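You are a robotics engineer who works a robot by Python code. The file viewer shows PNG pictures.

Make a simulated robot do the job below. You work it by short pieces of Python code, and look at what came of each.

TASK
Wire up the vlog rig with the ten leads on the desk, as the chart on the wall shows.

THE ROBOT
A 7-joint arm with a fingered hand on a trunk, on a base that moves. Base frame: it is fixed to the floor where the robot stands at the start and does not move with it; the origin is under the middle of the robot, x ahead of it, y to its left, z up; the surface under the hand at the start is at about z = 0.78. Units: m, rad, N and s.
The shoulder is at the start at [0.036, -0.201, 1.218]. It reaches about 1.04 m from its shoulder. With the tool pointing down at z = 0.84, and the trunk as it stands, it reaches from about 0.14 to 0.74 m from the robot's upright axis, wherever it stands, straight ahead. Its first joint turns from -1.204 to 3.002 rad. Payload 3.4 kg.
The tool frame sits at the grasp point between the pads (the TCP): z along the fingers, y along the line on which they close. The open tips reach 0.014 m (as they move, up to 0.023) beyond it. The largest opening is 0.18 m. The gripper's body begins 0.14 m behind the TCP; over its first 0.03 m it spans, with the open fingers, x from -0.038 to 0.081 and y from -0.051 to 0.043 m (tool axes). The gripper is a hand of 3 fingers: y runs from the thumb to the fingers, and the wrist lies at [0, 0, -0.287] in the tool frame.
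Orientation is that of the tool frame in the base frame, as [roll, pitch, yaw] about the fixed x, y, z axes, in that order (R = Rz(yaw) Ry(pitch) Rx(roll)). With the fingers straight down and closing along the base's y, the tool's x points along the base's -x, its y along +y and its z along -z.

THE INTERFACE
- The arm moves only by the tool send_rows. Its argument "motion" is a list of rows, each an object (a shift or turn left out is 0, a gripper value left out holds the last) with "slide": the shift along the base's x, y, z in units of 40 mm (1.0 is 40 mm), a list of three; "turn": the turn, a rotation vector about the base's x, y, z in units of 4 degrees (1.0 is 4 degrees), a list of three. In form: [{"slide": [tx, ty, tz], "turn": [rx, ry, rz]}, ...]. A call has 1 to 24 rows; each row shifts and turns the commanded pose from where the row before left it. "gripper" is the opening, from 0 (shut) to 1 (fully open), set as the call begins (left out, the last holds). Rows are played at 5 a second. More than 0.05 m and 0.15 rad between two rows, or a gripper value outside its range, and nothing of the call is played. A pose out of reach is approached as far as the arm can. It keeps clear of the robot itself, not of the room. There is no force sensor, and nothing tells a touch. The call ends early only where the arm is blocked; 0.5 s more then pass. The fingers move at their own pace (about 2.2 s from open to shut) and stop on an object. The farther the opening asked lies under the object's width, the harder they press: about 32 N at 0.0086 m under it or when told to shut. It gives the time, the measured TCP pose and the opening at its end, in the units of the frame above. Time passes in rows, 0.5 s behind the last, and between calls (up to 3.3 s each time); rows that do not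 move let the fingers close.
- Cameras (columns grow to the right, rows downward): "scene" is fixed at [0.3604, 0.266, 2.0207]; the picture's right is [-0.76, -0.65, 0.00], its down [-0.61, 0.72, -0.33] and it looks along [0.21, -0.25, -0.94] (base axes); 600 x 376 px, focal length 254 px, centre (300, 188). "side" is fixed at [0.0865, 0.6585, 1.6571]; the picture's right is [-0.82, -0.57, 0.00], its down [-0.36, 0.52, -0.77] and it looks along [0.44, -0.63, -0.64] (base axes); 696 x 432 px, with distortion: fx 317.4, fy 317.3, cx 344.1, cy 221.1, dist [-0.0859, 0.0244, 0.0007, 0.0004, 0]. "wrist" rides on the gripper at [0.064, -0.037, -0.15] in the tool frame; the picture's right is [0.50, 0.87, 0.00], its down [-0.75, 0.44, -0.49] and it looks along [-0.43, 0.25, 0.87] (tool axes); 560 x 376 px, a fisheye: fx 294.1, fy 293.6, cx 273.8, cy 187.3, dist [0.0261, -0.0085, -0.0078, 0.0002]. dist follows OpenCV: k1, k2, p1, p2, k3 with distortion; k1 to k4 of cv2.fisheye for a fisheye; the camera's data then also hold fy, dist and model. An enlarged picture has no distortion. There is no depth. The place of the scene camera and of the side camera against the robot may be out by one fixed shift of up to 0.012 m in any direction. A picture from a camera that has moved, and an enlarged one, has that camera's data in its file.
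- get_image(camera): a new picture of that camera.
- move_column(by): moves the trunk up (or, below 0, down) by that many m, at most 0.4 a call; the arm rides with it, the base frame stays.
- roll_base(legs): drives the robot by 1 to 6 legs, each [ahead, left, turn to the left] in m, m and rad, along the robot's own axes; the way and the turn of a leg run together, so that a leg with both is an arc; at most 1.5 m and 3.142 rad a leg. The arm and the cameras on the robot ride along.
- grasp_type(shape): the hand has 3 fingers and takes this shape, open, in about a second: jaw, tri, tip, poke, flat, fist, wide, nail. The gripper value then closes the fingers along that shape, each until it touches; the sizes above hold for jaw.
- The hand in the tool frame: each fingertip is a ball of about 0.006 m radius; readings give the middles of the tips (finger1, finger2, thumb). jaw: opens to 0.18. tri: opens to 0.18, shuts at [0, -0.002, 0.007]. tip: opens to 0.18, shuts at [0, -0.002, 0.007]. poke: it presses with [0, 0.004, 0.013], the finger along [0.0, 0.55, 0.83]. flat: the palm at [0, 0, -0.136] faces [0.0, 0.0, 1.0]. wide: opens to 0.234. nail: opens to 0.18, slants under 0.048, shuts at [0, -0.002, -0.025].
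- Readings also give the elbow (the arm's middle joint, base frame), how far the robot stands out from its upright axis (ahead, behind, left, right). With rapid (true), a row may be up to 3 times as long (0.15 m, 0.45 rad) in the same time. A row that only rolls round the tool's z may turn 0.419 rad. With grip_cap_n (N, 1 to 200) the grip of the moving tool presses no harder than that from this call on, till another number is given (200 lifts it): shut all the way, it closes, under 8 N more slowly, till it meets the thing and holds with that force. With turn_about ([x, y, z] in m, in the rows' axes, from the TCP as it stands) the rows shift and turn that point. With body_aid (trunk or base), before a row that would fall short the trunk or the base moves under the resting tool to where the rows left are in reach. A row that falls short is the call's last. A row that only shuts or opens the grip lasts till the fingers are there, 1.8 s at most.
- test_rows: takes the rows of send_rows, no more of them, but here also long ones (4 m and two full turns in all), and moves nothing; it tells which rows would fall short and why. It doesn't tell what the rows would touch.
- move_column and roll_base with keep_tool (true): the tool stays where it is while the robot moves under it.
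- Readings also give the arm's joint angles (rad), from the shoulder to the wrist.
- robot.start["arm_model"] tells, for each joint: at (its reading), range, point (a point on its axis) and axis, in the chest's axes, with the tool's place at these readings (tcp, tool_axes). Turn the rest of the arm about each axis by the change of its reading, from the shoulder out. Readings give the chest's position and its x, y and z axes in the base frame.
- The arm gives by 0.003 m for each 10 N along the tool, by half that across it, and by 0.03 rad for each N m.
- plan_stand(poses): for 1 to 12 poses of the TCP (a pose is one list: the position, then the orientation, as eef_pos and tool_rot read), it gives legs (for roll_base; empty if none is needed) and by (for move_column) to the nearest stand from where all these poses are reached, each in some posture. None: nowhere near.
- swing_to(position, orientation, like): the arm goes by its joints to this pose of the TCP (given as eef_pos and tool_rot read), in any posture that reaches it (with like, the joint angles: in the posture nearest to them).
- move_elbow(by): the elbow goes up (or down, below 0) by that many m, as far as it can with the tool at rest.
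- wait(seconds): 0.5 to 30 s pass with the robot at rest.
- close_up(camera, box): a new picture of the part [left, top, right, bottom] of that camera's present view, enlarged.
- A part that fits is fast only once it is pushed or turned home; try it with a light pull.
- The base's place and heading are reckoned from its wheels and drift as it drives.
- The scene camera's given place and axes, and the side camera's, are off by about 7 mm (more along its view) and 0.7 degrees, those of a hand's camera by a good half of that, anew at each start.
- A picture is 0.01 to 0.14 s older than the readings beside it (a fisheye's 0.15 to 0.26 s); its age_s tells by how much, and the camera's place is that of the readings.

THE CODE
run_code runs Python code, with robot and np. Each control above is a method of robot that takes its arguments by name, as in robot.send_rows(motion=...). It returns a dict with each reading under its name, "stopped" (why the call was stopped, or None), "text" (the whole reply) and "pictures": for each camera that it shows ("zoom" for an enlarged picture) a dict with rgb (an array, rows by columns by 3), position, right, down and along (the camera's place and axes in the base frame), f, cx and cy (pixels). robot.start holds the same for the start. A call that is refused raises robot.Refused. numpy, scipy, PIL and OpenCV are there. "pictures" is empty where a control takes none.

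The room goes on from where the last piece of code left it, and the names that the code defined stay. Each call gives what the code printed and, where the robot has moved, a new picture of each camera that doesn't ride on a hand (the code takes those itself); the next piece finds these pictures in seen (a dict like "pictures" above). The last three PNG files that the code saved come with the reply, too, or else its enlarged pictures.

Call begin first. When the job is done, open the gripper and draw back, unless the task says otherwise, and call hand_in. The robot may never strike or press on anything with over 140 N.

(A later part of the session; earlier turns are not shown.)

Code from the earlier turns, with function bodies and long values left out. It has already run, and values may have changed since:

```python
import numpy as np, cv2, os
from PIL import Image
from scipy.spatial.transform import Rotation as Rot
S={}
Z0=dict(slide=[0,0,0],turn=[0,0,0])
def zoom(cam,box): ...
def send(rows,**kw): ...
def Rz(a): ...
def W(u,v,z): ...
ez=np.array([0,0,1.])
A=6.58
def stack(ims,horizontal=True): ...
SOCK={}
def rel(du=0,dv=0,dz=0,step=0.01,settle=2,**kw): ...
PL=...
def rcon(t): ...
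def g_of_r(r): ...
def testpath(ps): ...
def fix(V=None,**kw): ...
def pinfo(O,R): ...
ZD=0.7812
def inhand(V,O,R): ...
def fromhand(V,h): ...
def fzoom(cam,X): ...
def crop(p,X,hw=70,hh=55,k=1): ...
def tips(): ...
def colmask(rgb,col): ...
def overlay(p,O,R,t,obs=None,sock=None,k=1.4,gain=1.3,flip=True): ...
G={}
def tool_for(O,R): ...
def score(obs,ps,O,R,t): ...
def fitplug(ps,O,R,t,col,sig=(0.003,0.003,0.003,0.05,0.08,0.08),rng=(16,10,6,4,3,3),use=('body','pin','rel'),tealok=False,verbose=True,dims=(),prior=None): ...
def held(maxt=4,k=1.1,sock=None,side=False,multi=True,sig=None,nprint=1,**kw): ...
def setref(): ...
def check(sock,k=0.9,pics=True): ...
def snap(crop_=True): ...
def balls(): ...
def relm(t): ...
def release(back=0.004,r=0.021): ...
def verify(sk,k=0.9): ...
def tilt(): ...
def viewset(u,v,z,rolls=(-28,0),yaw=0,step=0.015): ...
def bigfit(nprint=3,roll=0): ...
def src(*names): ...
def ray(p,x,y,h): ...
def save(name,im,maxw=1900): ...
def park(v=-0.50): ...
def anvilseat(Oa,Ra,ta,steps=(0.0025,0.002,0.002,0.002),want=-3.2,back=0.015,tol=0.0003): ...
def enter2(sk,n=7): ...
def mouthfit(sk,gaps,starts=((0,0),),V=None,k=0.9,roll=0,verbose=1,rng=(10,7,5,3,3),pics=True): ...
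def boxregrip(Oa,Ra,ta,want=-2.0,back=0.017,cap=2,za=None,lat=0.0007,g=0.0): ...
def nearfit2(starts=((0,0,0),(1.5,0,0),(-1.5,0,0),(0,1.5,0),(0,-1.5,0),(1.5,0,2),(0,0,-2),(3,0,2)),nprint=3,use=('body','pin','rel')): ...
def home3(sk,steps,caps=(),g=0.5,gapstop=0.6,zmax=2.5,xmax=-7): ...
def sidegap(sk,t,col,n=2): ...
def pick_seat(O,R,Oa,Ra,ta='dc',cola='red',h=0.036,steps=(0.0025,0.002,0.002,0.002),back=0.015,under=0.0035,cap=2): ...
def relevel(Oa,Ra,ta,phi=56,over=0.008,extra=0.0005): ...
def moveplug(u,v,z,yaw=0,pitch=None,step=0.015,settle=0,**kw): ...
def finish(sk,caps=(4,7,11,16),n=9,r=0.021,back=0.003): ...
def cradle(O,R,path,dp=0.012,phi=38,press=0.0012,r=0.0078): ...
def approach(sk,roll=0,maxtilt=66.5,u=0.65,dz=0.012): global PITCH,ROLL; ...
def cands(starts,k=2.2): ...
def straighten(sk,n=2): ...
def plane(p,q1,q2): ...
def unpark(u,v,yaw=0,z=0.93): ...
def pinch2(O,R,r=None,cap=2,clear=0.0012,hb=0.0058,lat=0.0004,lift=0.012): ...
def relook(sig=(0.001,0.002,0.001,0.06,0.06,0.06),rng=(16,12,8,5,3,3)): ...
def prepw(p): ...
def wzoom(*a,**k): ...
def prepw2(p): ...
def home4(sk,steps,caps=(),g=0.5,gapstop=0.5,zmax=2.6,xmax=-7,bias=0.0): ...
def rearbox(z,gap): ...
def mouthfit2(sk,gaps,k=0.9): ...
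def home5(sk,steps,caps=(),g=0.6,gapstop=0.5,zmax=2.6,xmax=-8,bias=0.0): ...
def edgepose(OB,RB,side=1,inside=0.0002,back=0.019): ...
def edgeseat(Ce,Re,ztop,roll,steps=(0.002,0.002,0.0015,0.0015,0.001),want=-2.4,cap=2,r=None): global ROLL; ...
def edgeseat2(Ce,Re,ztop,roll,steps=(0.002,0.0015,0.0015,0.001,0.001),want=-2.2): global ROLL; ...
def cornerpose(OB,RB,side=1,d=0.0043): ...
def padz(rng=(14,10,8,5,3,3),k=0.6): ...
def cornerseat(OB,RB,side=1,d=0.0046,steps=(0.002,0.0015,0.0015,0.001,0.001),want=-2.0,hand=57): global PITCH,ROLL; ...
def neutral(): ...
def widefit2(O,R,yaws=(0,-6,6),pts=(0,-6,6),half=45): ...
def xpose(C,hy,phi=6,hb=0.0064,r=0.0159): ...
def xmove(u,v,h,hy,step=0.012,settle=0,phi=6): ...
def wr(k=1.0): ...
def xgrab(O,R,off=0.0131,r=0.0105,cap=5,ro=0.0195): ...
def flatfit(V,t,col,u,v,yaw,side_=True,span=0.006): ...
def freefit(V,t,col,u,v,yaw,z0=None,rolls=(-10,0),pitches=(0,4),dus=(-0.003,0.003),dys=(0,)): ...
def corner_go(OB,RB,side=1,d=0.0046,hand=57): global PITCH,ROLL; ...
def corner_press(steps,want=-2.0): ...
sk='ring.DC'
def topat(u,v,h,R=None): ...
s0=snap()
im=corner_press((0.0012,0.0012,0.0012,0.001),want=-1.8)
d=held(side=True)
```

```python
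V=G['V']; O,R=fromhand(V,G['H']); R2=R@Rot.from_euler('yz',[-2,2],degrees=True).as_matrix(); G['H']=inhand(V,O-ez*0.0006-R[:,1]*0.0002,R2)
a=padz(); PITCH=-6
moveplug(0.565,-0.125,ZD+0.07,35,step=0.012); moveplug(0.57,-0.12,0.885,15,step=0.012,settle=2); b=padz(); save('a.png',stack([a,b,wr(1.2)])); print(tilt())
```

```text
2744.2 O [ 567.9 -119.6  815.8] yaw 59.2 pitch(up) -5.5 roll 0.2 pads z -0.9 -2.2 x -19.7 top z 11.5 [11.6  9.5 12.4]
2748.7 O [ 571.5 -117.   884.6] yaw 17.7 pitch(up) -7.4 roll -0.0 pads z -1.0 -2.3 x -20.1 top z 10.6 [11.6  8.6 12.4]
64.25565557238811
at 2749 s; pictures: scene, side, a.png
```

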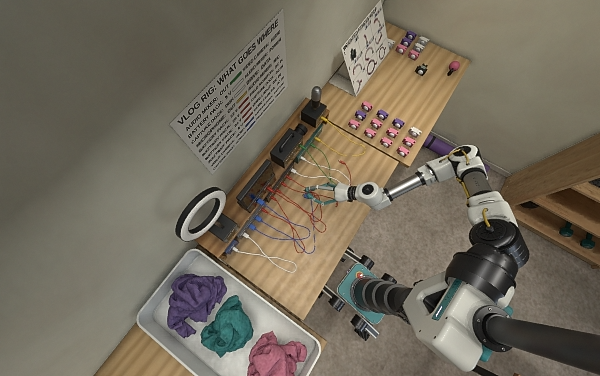

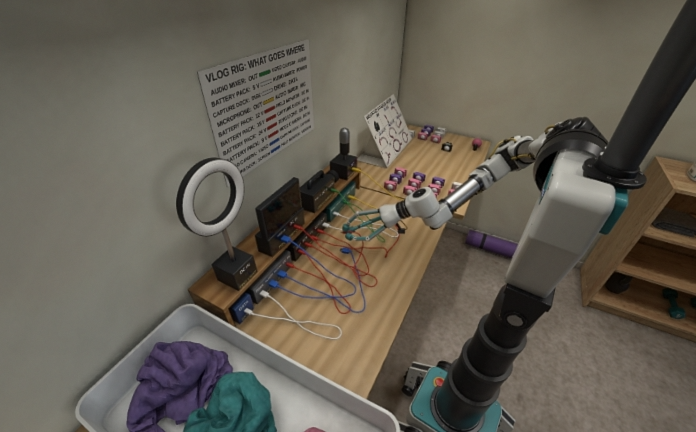

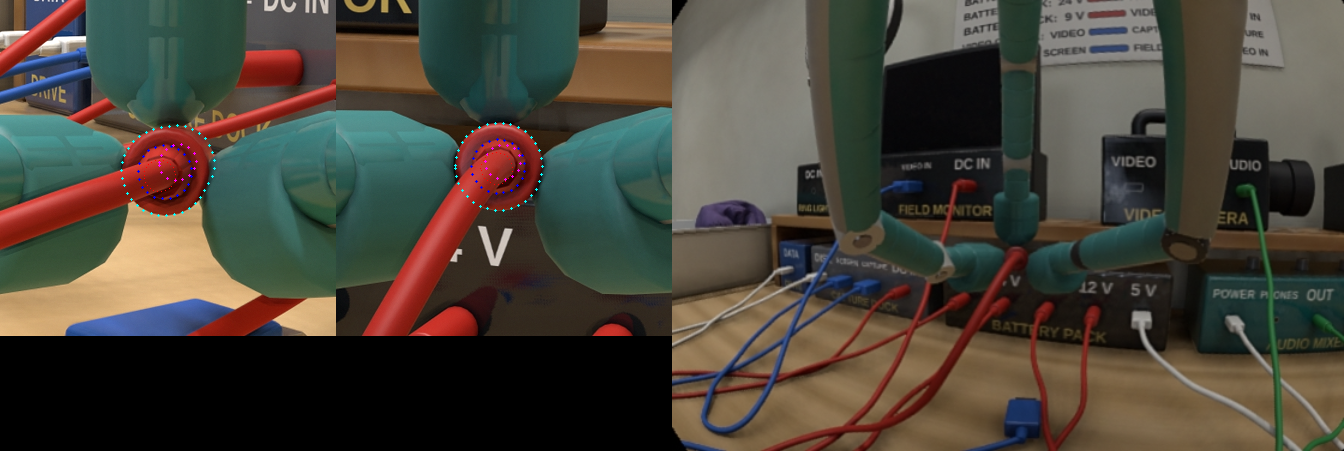

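```python
PITCH=-7
moveplug(0.535,-0.06,0.875,8,step=0.015); moveplug(0.525,0.06,0.875,8,step=0.02,settle=1); a=padz()
if a is not None:
    moveplug(0.535,0.19,0.885,8,step=0.02,settle=1); b=padz(); print(S['elbow'],S['joint angles'])
    save('a.png',stack([a,b,wr(1.2)])); z=zoom('side',[220,200,420,350]); Image.fromarray(z['rgb']).save('c.png')
```

```text
2752.7 O [523.8  59.7 875.5] yaw 8.3 pitch(up) -4.9 roll 0.0 pads z -2.2 -2.9 x -20.6 top z 10.3 [11.9  9.2 12.4]
2754.8 O [534.2 187.9 883.6] yaw 8.1 pitch(up) -8.2 roll 0.2 pads z -2.5 -3.4 x -20.4 top z 11.8 [12.5 10.3 12.2]
[0.2099, -0.1775, 1.0176] [0.534, 0.194, -1.559, 1.812, -0.401, -1.377, 0.33]
at 2755 s; pictures: scene, side, a.png, c.png
```

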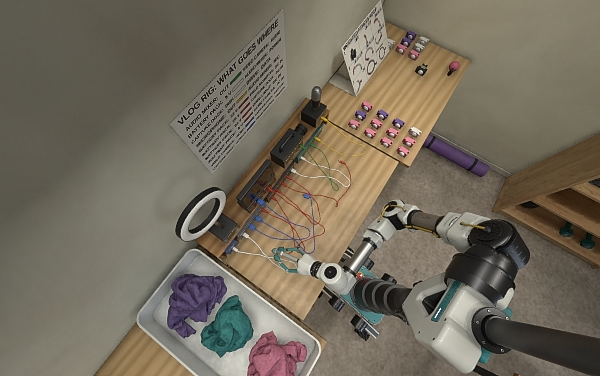

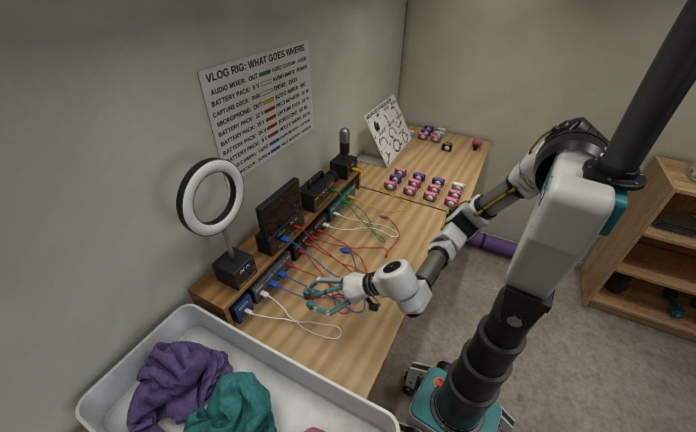

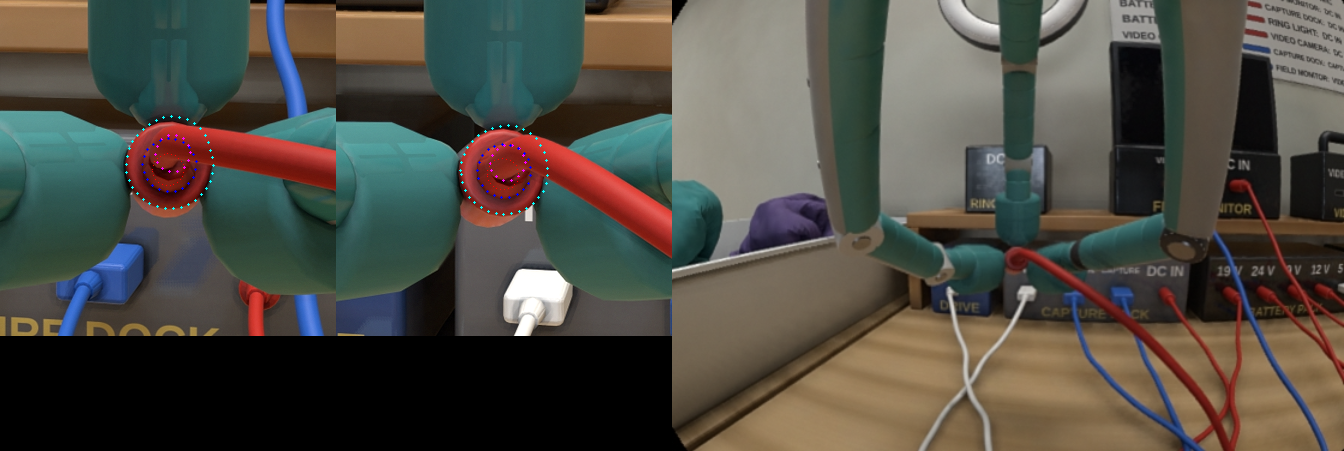

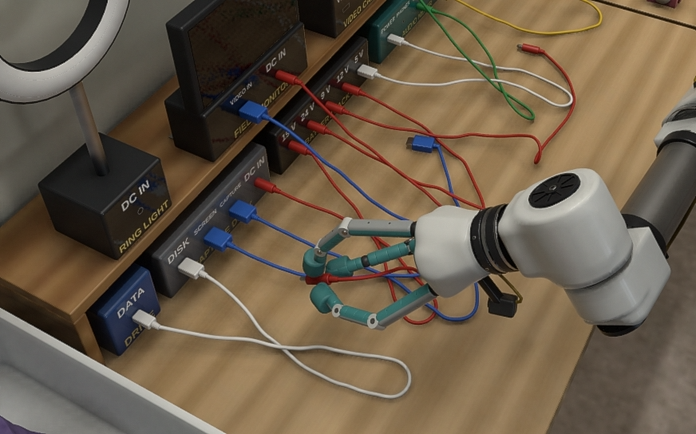

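```python
def widefit_dc(pitches=(-4,-10,-16),yaws=(-3,3,8),k=1.0,nprint=3):
    t=G['t']; V=fix(maxt=4); G['V']=V; O,R=fromhand(V,G['H']); m=PL[t]; P_=O-R[:,0]*m['L']
    z=wzoom(V,O-R[:,0]*m['L']*0.7,33); zs=crop(fzoom('side',O),O-R[:,0]*0.008,70,56); ps=[z,zs]; res=[]
    for dp_ in pitches:
        for dy in yaws:
            R_=R@Rot.from_euler('yz',[-dp_,dy],degrees=True).as_matrix()
            try:
                O1,R1,obs=fitplug(ps,P_+R_[:,0]*m['L'],R_,t,G['col'],sig=(0.002,0.002,0.002,0.002,0.1,0.1),rng=(10,7,5,3,3),verbose=False); res.append((score(obs,ps,O1,R1,t),O1,R1))
            except Exception: pass
    res.sort(key=lambda a:-a[0])
    for s,o,r in res[:nprint]: print(int(s),pinfo(o,r))
    _,O,R=res[0]; G['H']=inhand(V,O,R); G['O'],G['R'],G['z'],G['zs']=O,R,z,zs; balls(); print('tilt %.1f'%tilt(),tips())
    return stack([overlay(z,O,R,t,k=k,gain=1.4),overlay(zs,O,R,t,k=6*k,flip=False)])
save('a.png',widefit_dc(pitches=(0,-5,-10),yaws=(0,5)))
```

```text
194 O [534.5 190.9 879.1] yaw 14.0 pitch(up) -16.9 roll 1.2
177 O [534.5 190.8 879.1] yaw 14.1 pitch(up) -17.0 roll 2.0
170 O [534.5 190.8 879.1] yaw 14.0 pitch(up) -16.9 roll 1.1
balls in plug frame [[-21.6, 11.8, -1.6], [-17.6, -0.2, 13.4], [-21.7, -10.2, -2.5]]
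tilt 71.8 [12.5 10.3 12.2]
at 2755 s; pictures: a.png
```

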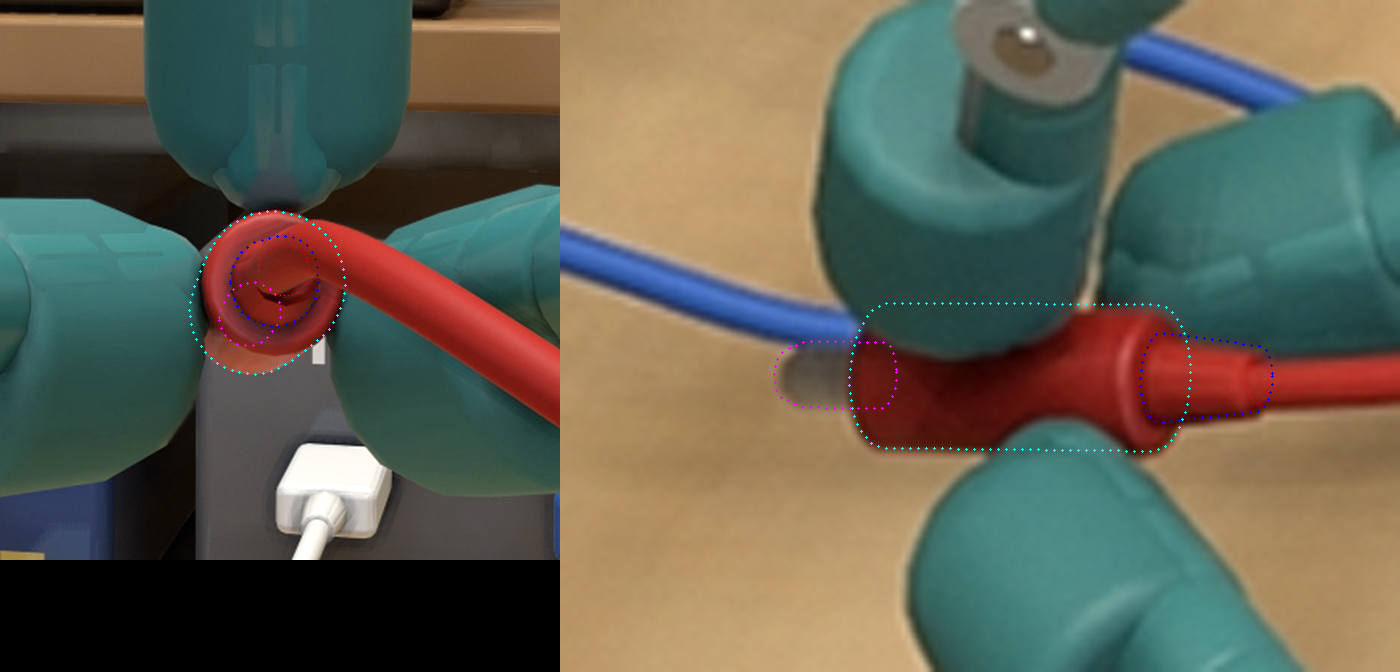

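```python
PITCH=0; ROLL=0
pf,Rf=tool_for(W(0.712,SOCK[sk][1],SOCK[sk][2]),Rz(A)@Rot.from_euler('x',0,degrees=True).as_matrix())
moveplug(0.56,0.20,0.90,14,step=0.015,settle=0)
moveplug(0.61,0.222,0.93,12,step=0.015,settle=2); print(S['elbow'],S['joint angles'])
save('a.png',widefit_dc(pitches=(4,0,-4),yaws=(-3,3)))
pf,Rf=tool_for(W(0.72,SOCK[sk][1],SOCK[sk][2]),G['R']@np.eye(3)); print(testpath([(pf,Rf)]))
```

```text
[0.223, -0.138, 1.0227] [0.583, 0.094, -1.56, 1.545, -0.686, -1.227, 0.534]
198 O [610.4 222.9 929.4] yaw 11.4 pitch(up) -0.3 roll -0.1
197 O [610.4 222.9 929.4] yaw 11.1 pitch(up) -0.5 roll 0.0
191 O [609.8 223.7 930.9] yaw 13.2 pitch(up) 2.8 roll 0.1
balls in plug frame [[-23.9, 11.8, -2.0], [-20.5, -0.3, 13.3], [-24.4, -10.1, -2.8]]
tilt 72.2 [12.5 10.3 12.2]
every row is in reach
fingertips at the last pose, as now bent (base frame): [[0.664, 0.315, 0.929], [0.67, 0.305, 0.944], [0.669, 0.295, 0.928]]
at 2758 s; pictures: scene, side, a.png
```

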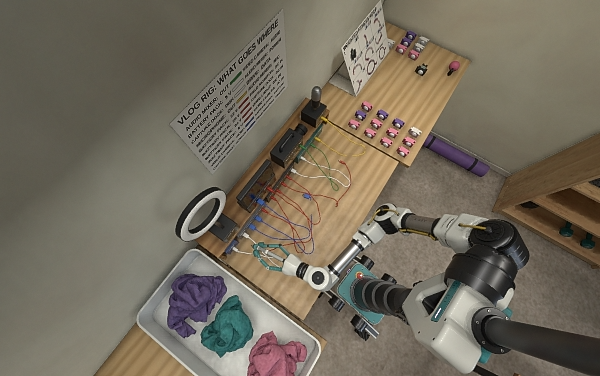

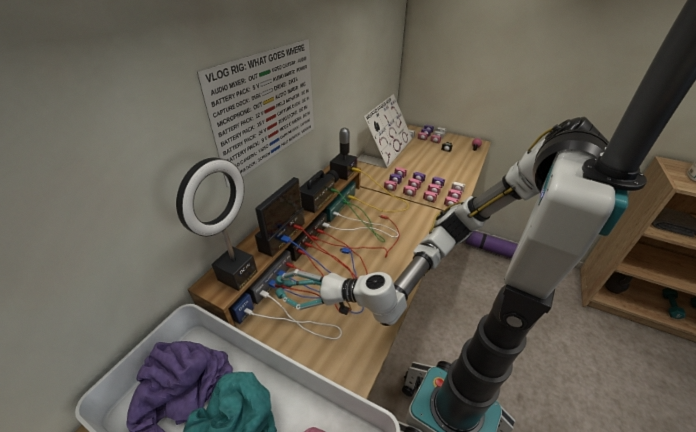

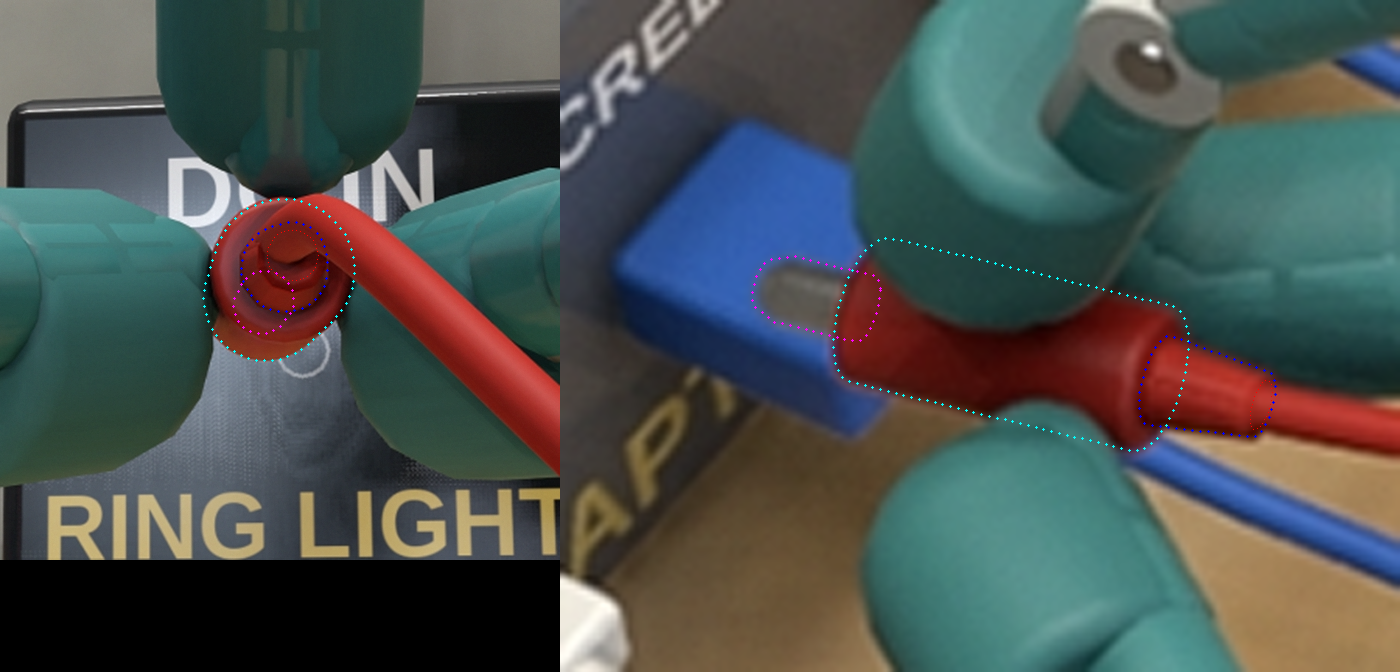

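```python
viewset(0.625,0.222,0.932,yaw=15,rolls=(-25,0)); im=bigfit(); save('a.png',im)
```

```text
n [66, 68]
 fit 0body:24/29 0rel:26/46 1body:46/46 2body:34/34 2pin:0/7 sd [0.11 0.14 0.17 0.01 0.4  0.37]
sc 372 O [621.7 220.8 929.9] yaw 12.6 pitch(up) -3.8 roll 0.2
sc 344 O [621.6 221.  930.2] yaw 13.2 pitch(up) -3.1 roll 0.2
sc 340 O [622.2 219.7 929.3] yaw 9.6 pitch(up) -5.1 roll 0.3
balls in plug frame [[-21.5, 11.6, -1.6], [-18.5, -0.2, 14.0], [-21.1, -10.2, -2.3]]
tilt 75.6
at 2763 s; pictures: scene, side, a.png
```

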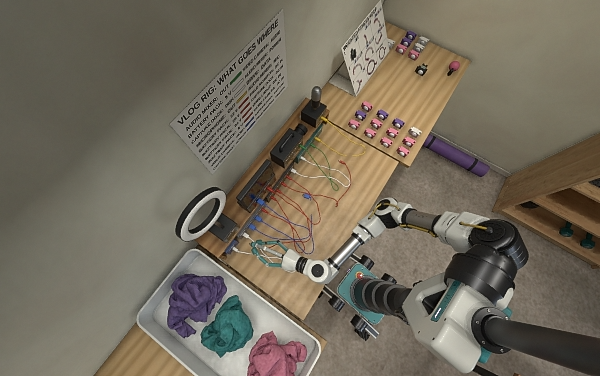

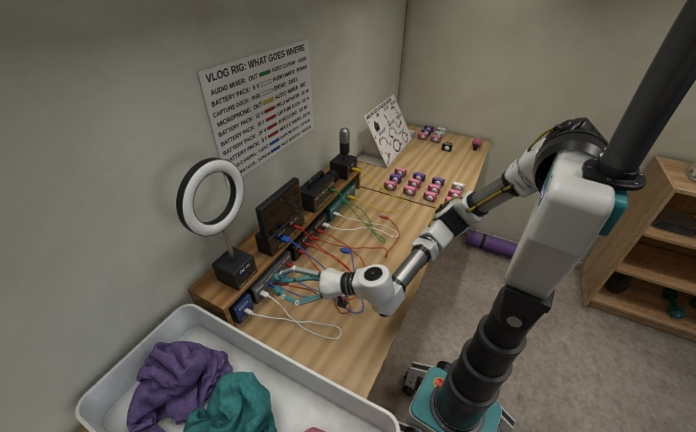

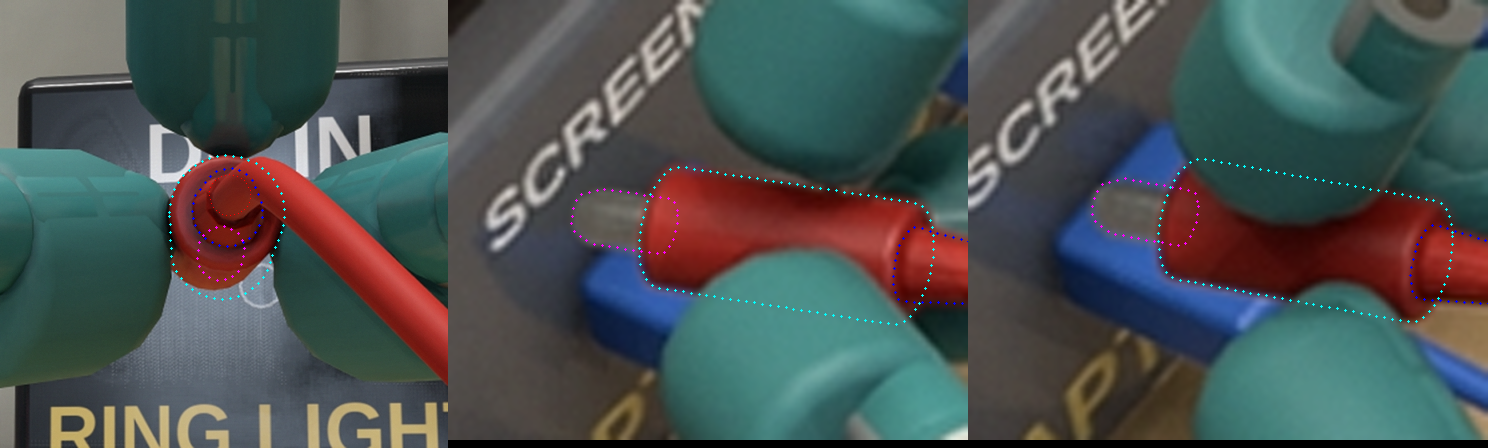

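```python
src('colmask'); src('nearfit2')
z=G['mv'][0]; im=z['rgb'][::-1,::-1]; print(im[345:365:4,262:280:6]); m=colmask(z['rgb'],'red')[::-1,::-1]
save('a.png',stack([im[130:430,130:430],np.dstack([m.astype(np.uint8)*255]*3)[130:430,130:430]]))
```

```text
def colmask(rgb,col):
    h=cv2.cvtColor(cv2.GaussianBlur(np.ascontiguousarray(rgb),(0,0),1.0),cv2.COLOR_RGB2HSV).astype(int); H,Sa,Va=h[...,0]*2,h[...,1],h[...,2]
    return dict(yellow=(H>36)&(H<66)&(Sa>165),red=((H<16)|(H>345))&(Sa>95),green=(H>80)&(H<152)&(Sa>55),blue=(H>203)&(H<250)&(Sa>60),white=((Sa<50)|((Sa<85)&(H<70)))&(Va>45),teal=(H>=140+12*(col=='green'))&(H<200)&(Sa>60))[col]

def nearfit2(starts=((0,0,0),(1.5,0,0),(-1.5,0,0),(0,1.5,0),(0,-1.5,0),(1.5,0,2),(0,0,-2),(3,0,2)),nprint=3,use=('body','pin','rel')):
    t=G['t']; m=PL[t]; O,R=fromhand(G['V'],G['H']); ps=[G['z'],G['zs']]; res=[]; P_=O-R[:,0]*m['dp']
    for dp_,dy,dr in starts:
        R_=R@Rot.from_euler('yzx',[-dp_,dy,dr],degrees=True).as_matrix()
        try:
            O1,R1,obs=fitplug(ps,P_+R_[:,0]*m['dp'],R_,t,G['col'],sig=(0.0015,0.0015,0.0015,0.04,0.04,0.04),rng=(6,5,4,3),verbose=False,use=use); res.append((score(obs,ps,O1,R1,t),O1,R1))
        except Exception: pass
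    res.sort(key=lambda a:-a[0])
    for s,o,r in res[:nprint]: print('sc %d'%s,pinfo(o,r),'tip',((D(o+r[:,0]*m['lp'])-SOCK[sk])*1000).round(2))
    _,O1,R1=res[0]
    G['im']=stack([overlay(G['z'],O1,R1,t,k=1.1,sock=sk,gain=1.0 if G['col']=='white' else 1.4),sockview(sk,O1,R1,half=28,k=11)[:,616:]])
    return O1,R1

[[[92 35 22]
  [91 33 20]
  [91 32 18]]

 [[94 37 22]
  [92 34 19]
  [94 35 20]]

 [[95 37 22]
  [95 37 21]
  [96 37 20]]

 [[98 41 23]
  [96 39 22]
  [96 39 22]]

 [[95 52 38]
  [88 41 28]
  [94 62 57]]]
at 2763 s; pictures: a.png
```

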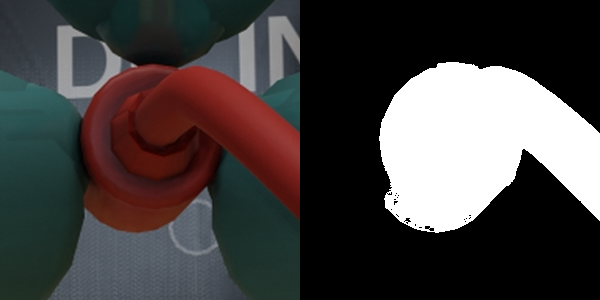

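```python
def colmask(rgb,col):
    h=cv2.cvtColor(cv2.GaussianBlur(np.ascontiguousarray(rgb),(0,0),1.0),cv2.COLOR_RGB2HSV).astype(int); H,Sa,Va=h[...,0]*2,h[...,1],h[...,2]
    return dict(yellow=(H>36)&(H<66)&(Sa>165),red=((H<16)|(H>345)|((H<REDH)&(Sa>150)))&(Sa>95),green=(H>80)&(H<152)&(Sa>55),blue=(H>203)&(H<250)&(Sa>60),white=((Sa<50)|((Sa<85)&(H<70)))&(Va>45),teal=(H>=140+12*(col=='green'))&(H<200)&(Sa>60))[col]
REDH=22
V0=G['V']; O,R=fromhand(V0,G['H']); z=G['mv'][0]; P_=O-R[:,0]*0.0262; res=[]
for dp_,dy in ((2,1.5),(1,0),(3,3)):
    R_=R@Rot.from_euler('yz',[-dp_,dy],degrees=True).as_matrix()
    O1,R1,obs=fitplug([z],P_+R_[:,0]*0.0262,R_,'dc','red',sig=(0.0003,0.002,0.002,0.002,0.1,0.1),rng=(8,5,3,3)); res.append((score(obs,[z],O1,R1,'dc'),O1,R1)); print(int(res[-1][0]),pinfo(O1,R1))
res.sort(key=lambda a:-a[0]); _,O1,R1=res[0]; G['H']=inhand(V0,O1,R1); G['O'],G['R']=O1,R1; setref(); balls(); print(tilt())
save('b.png',stack([overlay(z,O1,R1,'dc',k=1.0,gain=1.4)]+[overlay(p,O1,R1,'dc',k=5.0,flip=False) for p in G['mv'][1:]]))
O1,R1=approach(sk,roll=0,maxtilt=76,dz=0.004)
```

```text
fit 0body:60/61 0rel:43/48 sd [0.28 0.09 0.04 0.01 0.13 0.17]
70 O [621.5 221.8 931. ] yaw 15.1 pitch(up) -1.4 roll 0.3
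 fit 0body:64/66 0rel:37/47 sd [0.28 0.08 0.04 0.01 0.13 0.17]
71 O [621.6 221.9 931.1] yaw 15.1 pitch(up) -1.4 roll 0.3
 fit 0body:63/65 0rel:40/46 sd [0.28 0.08 0.04 0.01 0.14 0.17]
70 O [621.3 221.8 931. ] yaw 15.1 pitch(up) -1.3 roll 0.4
balls in plug frame [[-21.2, 11.5, -1.8], [-18.1, -0.5, 13.6], [-21.8, -10.3, -2.5]]
73.1996042517577
PITCH 0.0
2764.5 tip [-52.96   0.62   4.73] gap 62.0 ypr 0.1 0.4 0.0 rear shift left -17.35 up -1.83 (0.68) [12.5 10.3 12.2] n 71
2766.8 tip [-11.08   0.1   -1.53] gap 20.1 ypr 0.2 -0.2 -0.2 rear shift left -0.01 up -0.17 (0.87) [12.5 10.3 12.2] n 54
2768.3 tip [-5.48  0.56  0.73] gap 14.5 ypr 0.1 0.2 0.1 rear shift left -0.06 up -0.15 (0.85) [12.5 10.3 12.2] n 55
2769.2 tip [-2.35 -0.07  0.64] gap 11.3 ypr 0.1 0.2 0.1 rear shift left -0.06 up -0.15 (0.84) [12.5 10.3 12.2] n 54
2769.9 tip [-2.16 -0.02  0.66] gap 11.2 ypr 0.1 0.2 0.1 rear shift left -0.09 up -0.17 (0.83) [12.5 10.3 12.2] n 54
2770.6 tip [-1.79 -0.06 -0.29] gap 10.8 ypr 0.1 0.2 0.1 rear shift left -0.03 up -0.19 (0.82) [12.5 10.3 12.2] n 53
2770.6 tip [-1.79 -0.06 -0.29] gap 10.8 ypr 0.1 0.2 0.1 rear shift left -0.03 up -0.19 (0.82) [12.5 10.3 12.2] n 53
sc 200 O [700.3 231.6 930.9] yaw -0.1 pitch(up) 0.9 roll -1.9 tip [-2.84 -0.09 -0.09]
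sc 192 O [700.4 231.5 930.9] yaw -0.1 pitch(up) 0.9 roll 0.1 tip [-2.79 -0.13 -0.07]
sc 192 O [700.4 231.5 930.9] yaw -0.1 pitch(up) 0.9 roll 0.1 tip [-2.75 -0.11 -0.09]
at 2771 s; pictures: scene, side, b.png, a.png
```

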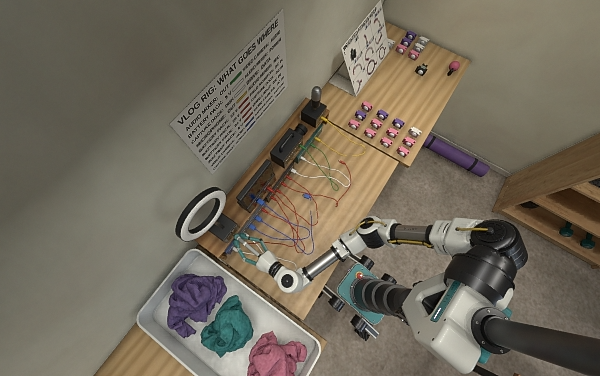

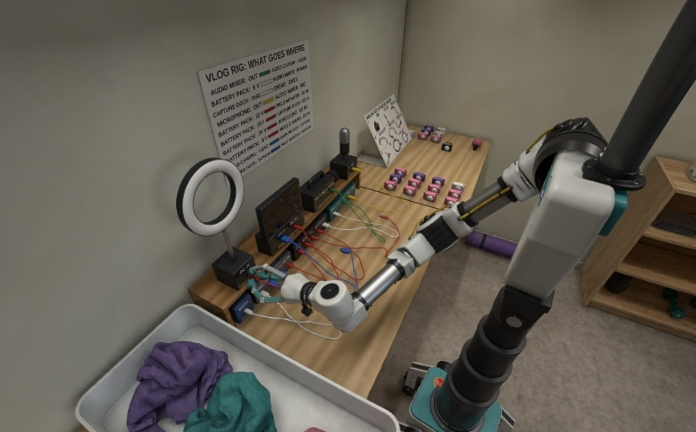

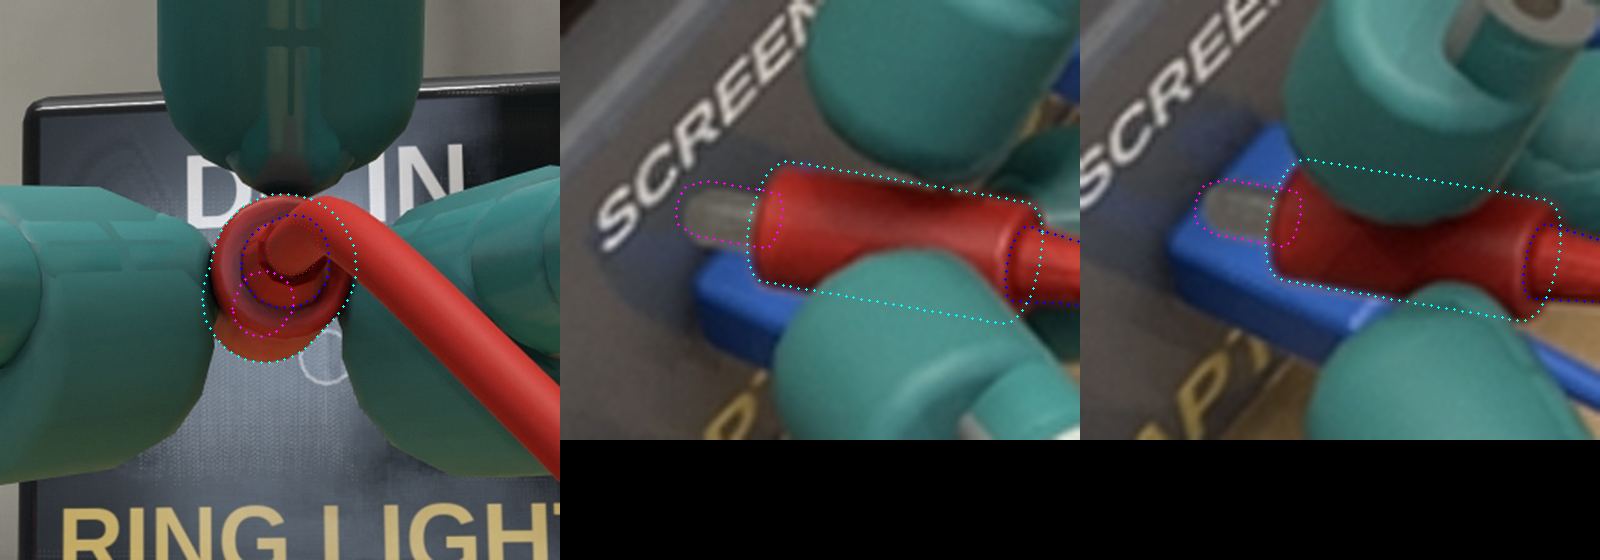

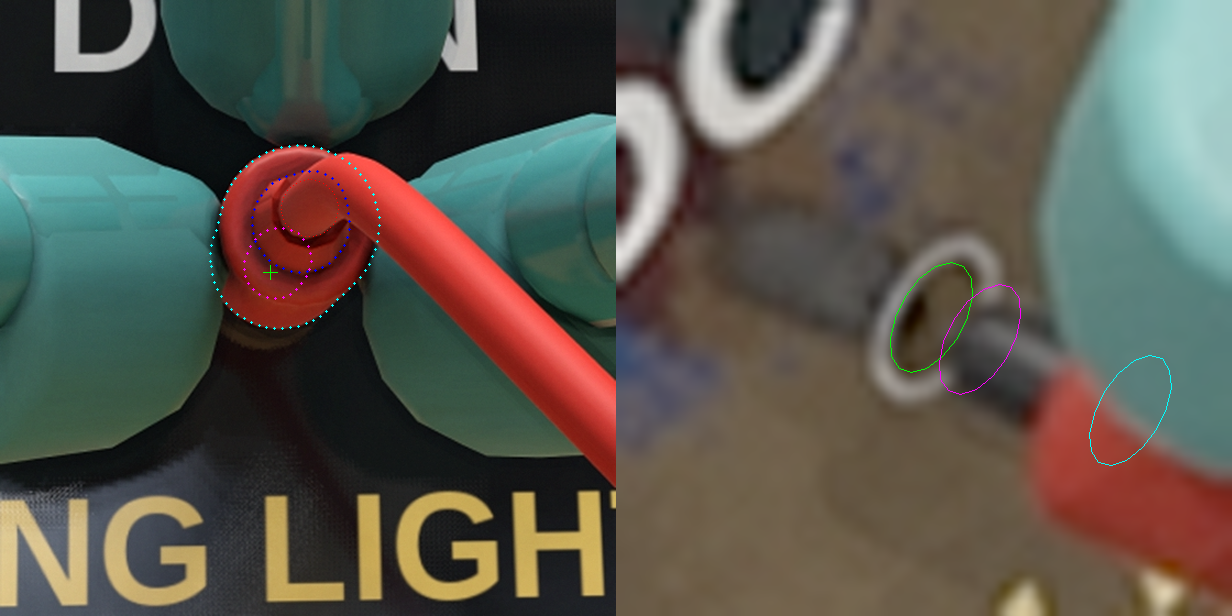

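```python
G['H']=inhand(G['V'],O1,R1); G['O'],G['R']=O1,R1; setref(); check(sk,pics=False)
im=enter2(sk); save('a.png',im); im=mouthfit(sk,(5,6,7,8)); save('b.png',im)
```

```text
2770.6 tip [-2.84 -0.09 -0.09] gap 11.8 ypr -0.1 0.9 -1.9 rear shift left -0.00 up 0.00 (1.00) [12.5 10.3 12.2] n 53
2771.3 tip [-2.59 -0.05 -0.24] gap 11.6 ypr -0.0 0.9 -1.9 rear shift left -0.90 up 0.21 (0.72) [12.5 10.3 12.2] n 53
   SIDE gap 11.6 (moved 0.0, z 0.0) ncc 1.00
2772.2 tip [-0.69  0.15 -0.05] gap 9.7 ypr -0.1 0.9 -1.9 rear shift left 0.19 up -0.00 (0.79) [12.5 10.3 12.2] n 54
   SIDE gap 9.5 (moved 2.1, z -1.1) ncc 0.96
2773.1 tip [-0.56  0.23  0.23] gap 9.6 ypr -0.0 0.9 -1.9 rear shift left 0.20 up 0.05 (0.87) [12.5 10.3 12.2] n 54
   SIDE gap 9.6 (moved 1.9, z -0.5) ncc 0.95
2774.0 tip [-0.03 -0.47  0.11] gap 9.0 ypr -0.0 0.8 -1.9 rear shift left -0.15 up 0.11 (0.92) [12.5 10.3 12.2] n 53
   SIDE gap 9.5 (moved 2.1, z 0.0) ncc 0.94
2774.9 tip [ 1.22 -0.66  0.04] gap 7.8 ypr -0.0 0.8 -1.9 rear shift left -0.66 up 0.23 (0.87) [12.5 10.3 12.2] n 53
   SIDE gap 9.2 (moved 2.3, z 0.2) ncc 0.91
  blocked
balls in plug frame [[-20.2, 11.5, -1.2], [-16.9, -1.1, 13.7], [-20.7, -10.3, -2.7]]
2774.9 MOUTH sc 109 gap 7.7 1] yaw 2.0 pitch(up) 0.9 roll -0.0 rear [-0.95 -0.43] pads x -20.6 z -1.7 -2.4 top x -17.0
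at 2775 s; pictures: scene, side, a.png, b.png
```

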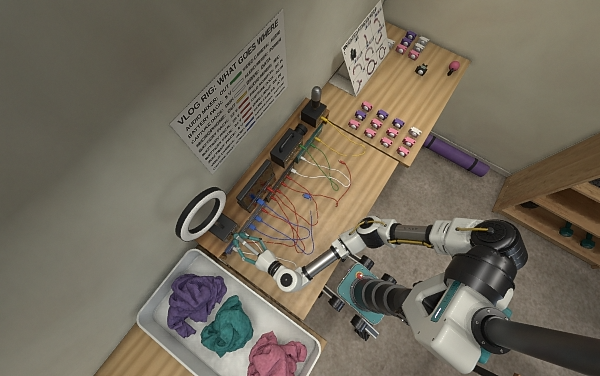

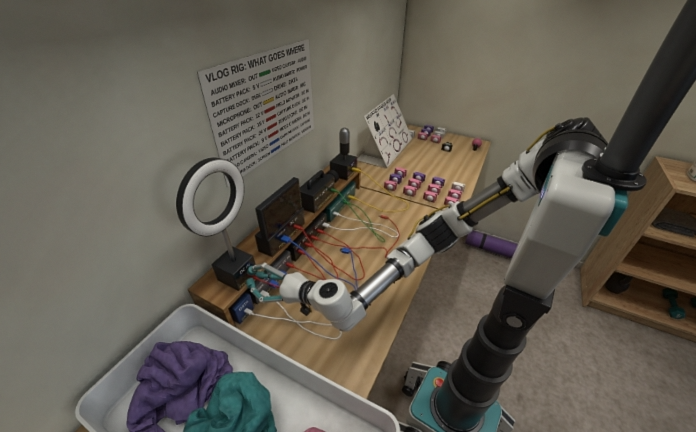

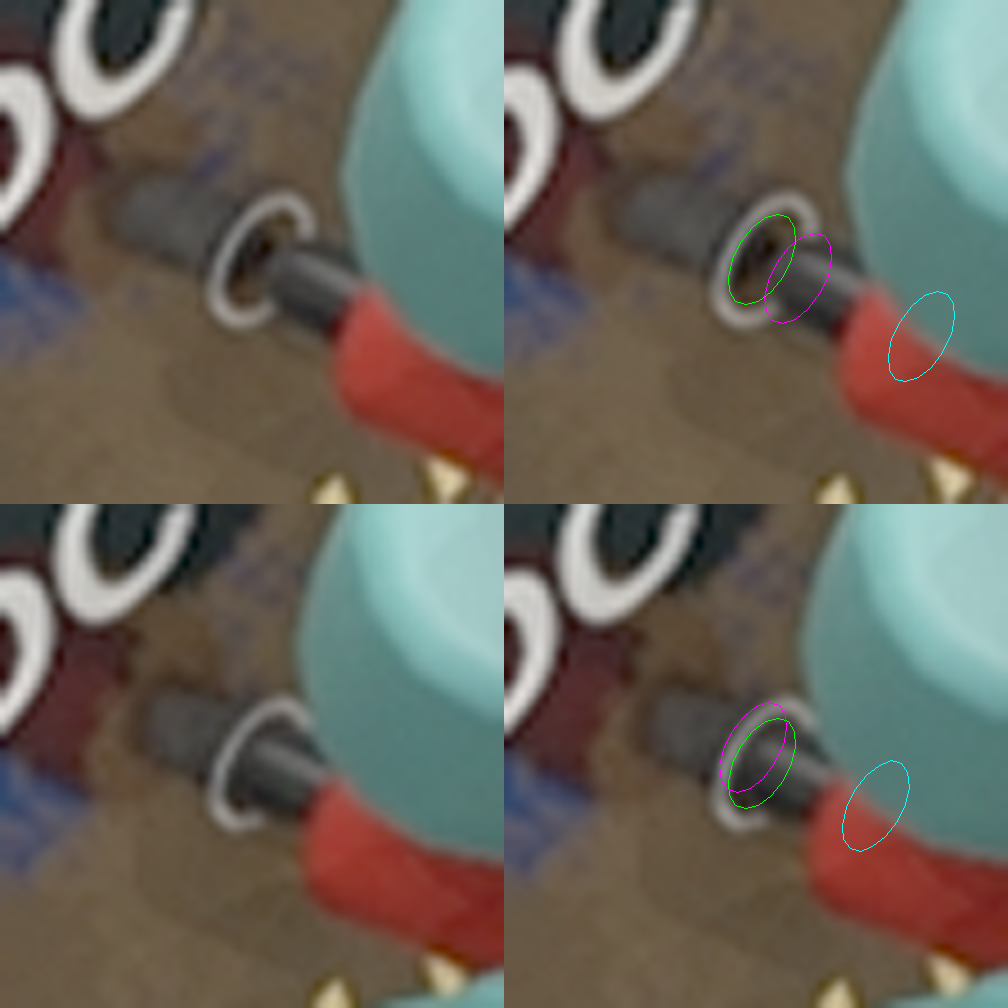

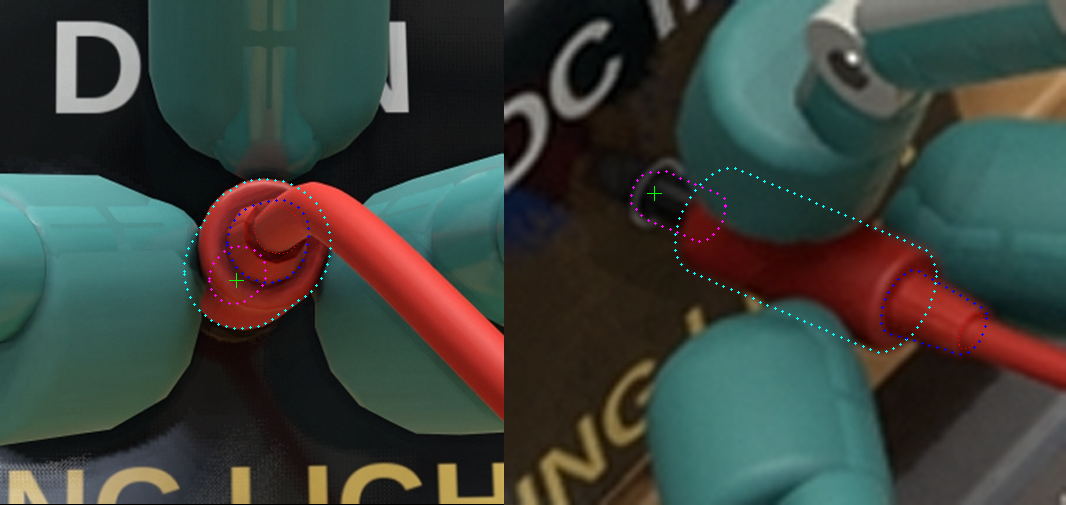

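```python
straighten(sk,n=3)
im=home3(sk,[0.0015,0.002],caps=(4,7,11,16)); save('a.png',im); print(tips())
```

```text
2775.6 MOUTH sc 132 gap 7.8 .1] yaw 0.9 pitch(up) 0.9 roll 0.0 rear [-0.69 -0.45] pads x -19.5 z -1.9 -2.4 top x -16.1
2778.6 MOUTH sc 69 gap 7.7  yaw -0.2 pitch(up) -0.5 roll -0.0 rear [0.07 0.21] pads x -19.6 z -0.1 -1.3 top x -17.7
2779.5 MOUTH sc 66 gap 7.8 1] yaw -1.1 pitch(up) 0.1 roll 0.0 rear [ 0.51 -0.04] pads x -19.2 z 0.0 -1.2 top x -17.3
2780.6 MOUTH sc 64 gap 7.0 1] yaw -1.1 pitch(up) 1.2 roll 0.0 rear [ 0.49 -0.58] pads x -19.3 z 0.5 -0.3 top x -18.7
[9.7 5.  9.9]
at 2781 s; pictures: scene, side, a.png
```

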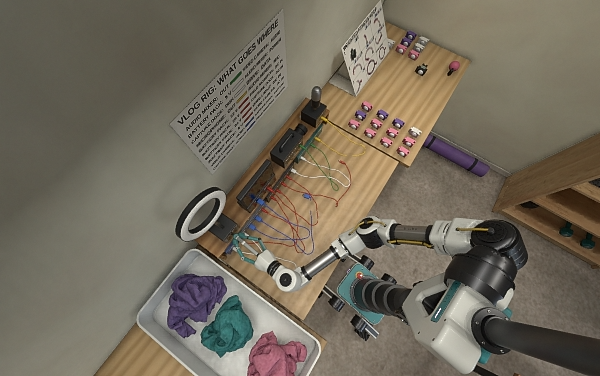

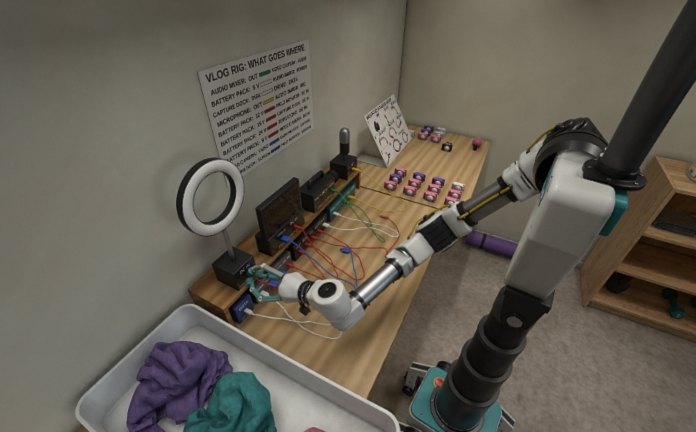

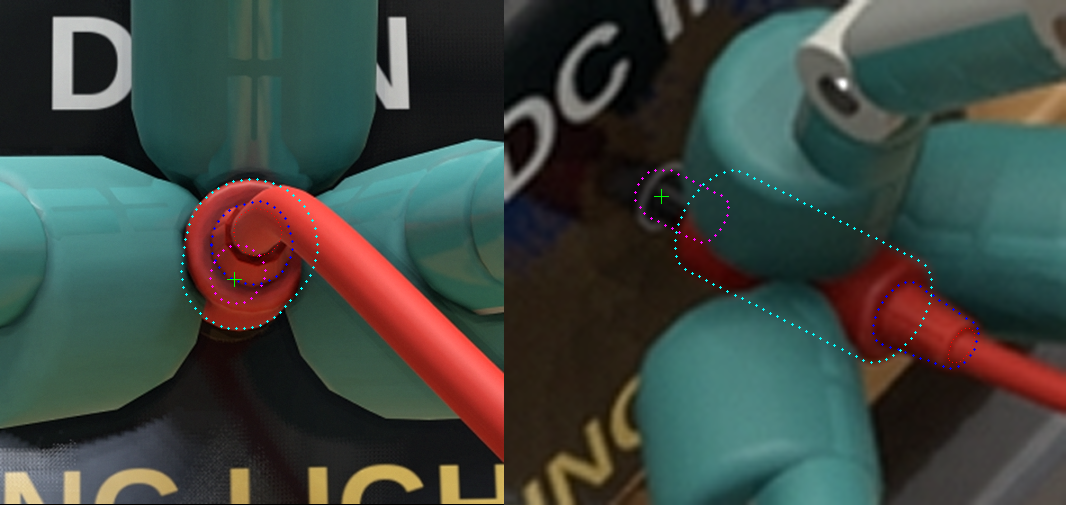

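```python
im=home3(sk,[0.002]*8); save('a.png',im); print(G['gap'])
```

```text
2781.7 MOUTH sc 49 gap 6.2 1] yaw -1.5 pitch(up) 1.0 roll 0.0 rear [ 0.7  -0.46] pads x -19.5 z 0.4 -0.2 top x -18.6
2782.8 MOUTH sc 73 gap 5.2 1] yaw -0.5 pitch(up) 0.1 roll 0.0 rear [ 0.25 -0.03] pads x -19.3 z 0.7 -0.4 top x -18.6
2784.5 MOUTH sc 80 gap 4.2 1] yaw 0.3 pitch(up) -0.1 roll 0.0 rear [-0.15  0.04] pads x -19.0 z 0.1 -0.5 top x -18.2
2786.2 MOUTH sc 74 gap 1.7 1] yaw 0.6 pitch(up) -2.1 roll 0.0 rear [-0.26  0.97] pads x -18.9 z 1.4 -0.6 top x -17.8
2787.9 MOUTH sc 51 gap -0.3  yaw -0.8 pitch(up) -0.4 roll -0.0 rear [0.38 0.17] pads x -18.8 z 1.2 -0.7 top x -17.4
-0.2782469996891468
at 2788 s; pictures: scene, side, a.png
```

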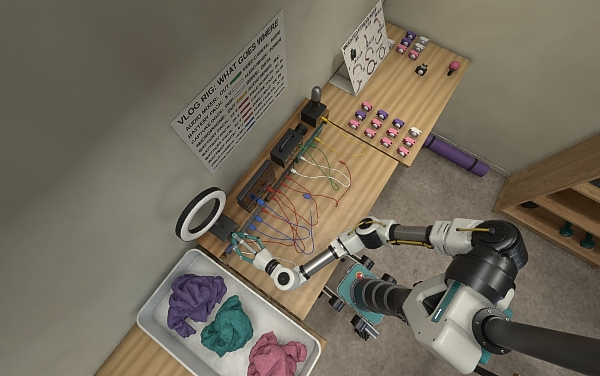

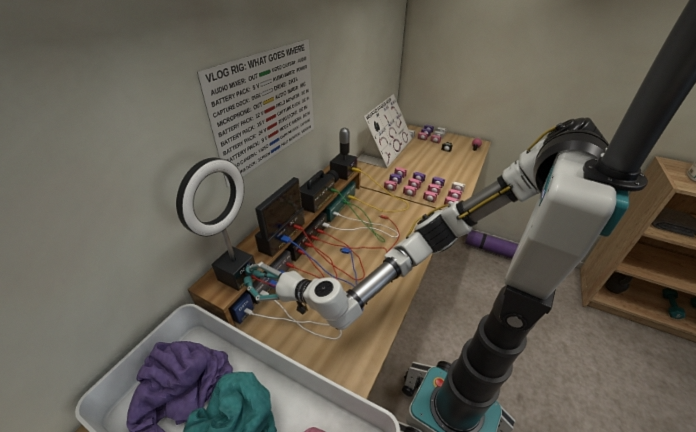

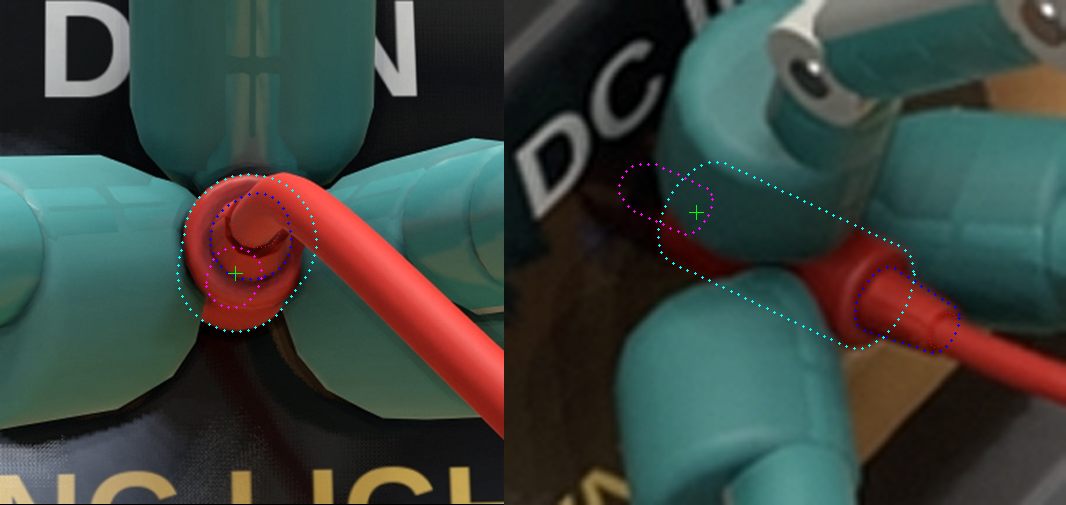

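```python
home3(sk,[0.001]); release(back=0.003,r=0.021); im2=verify(sk); save('a.png',stack([im2,wr(1.3)]))
```

```text
2789.4 MOUTH sc 55 gap -0.3  yaw -0.0 pitch(up) -0.4 roll -0.0 rear [0.01 0.18] pads x -18.4 z 1.3 -1.2 top x -17.1
VERIFY sc 111 O [712.6 231.6 931.1] yaw 0.3 pitch(up) -0.1 roll 0.0 gap -0.4 [(108, np.float64(-0.5)), (100, np.float64(-0.4))]
at 2795 s; pictures: scene, side, a.png
```

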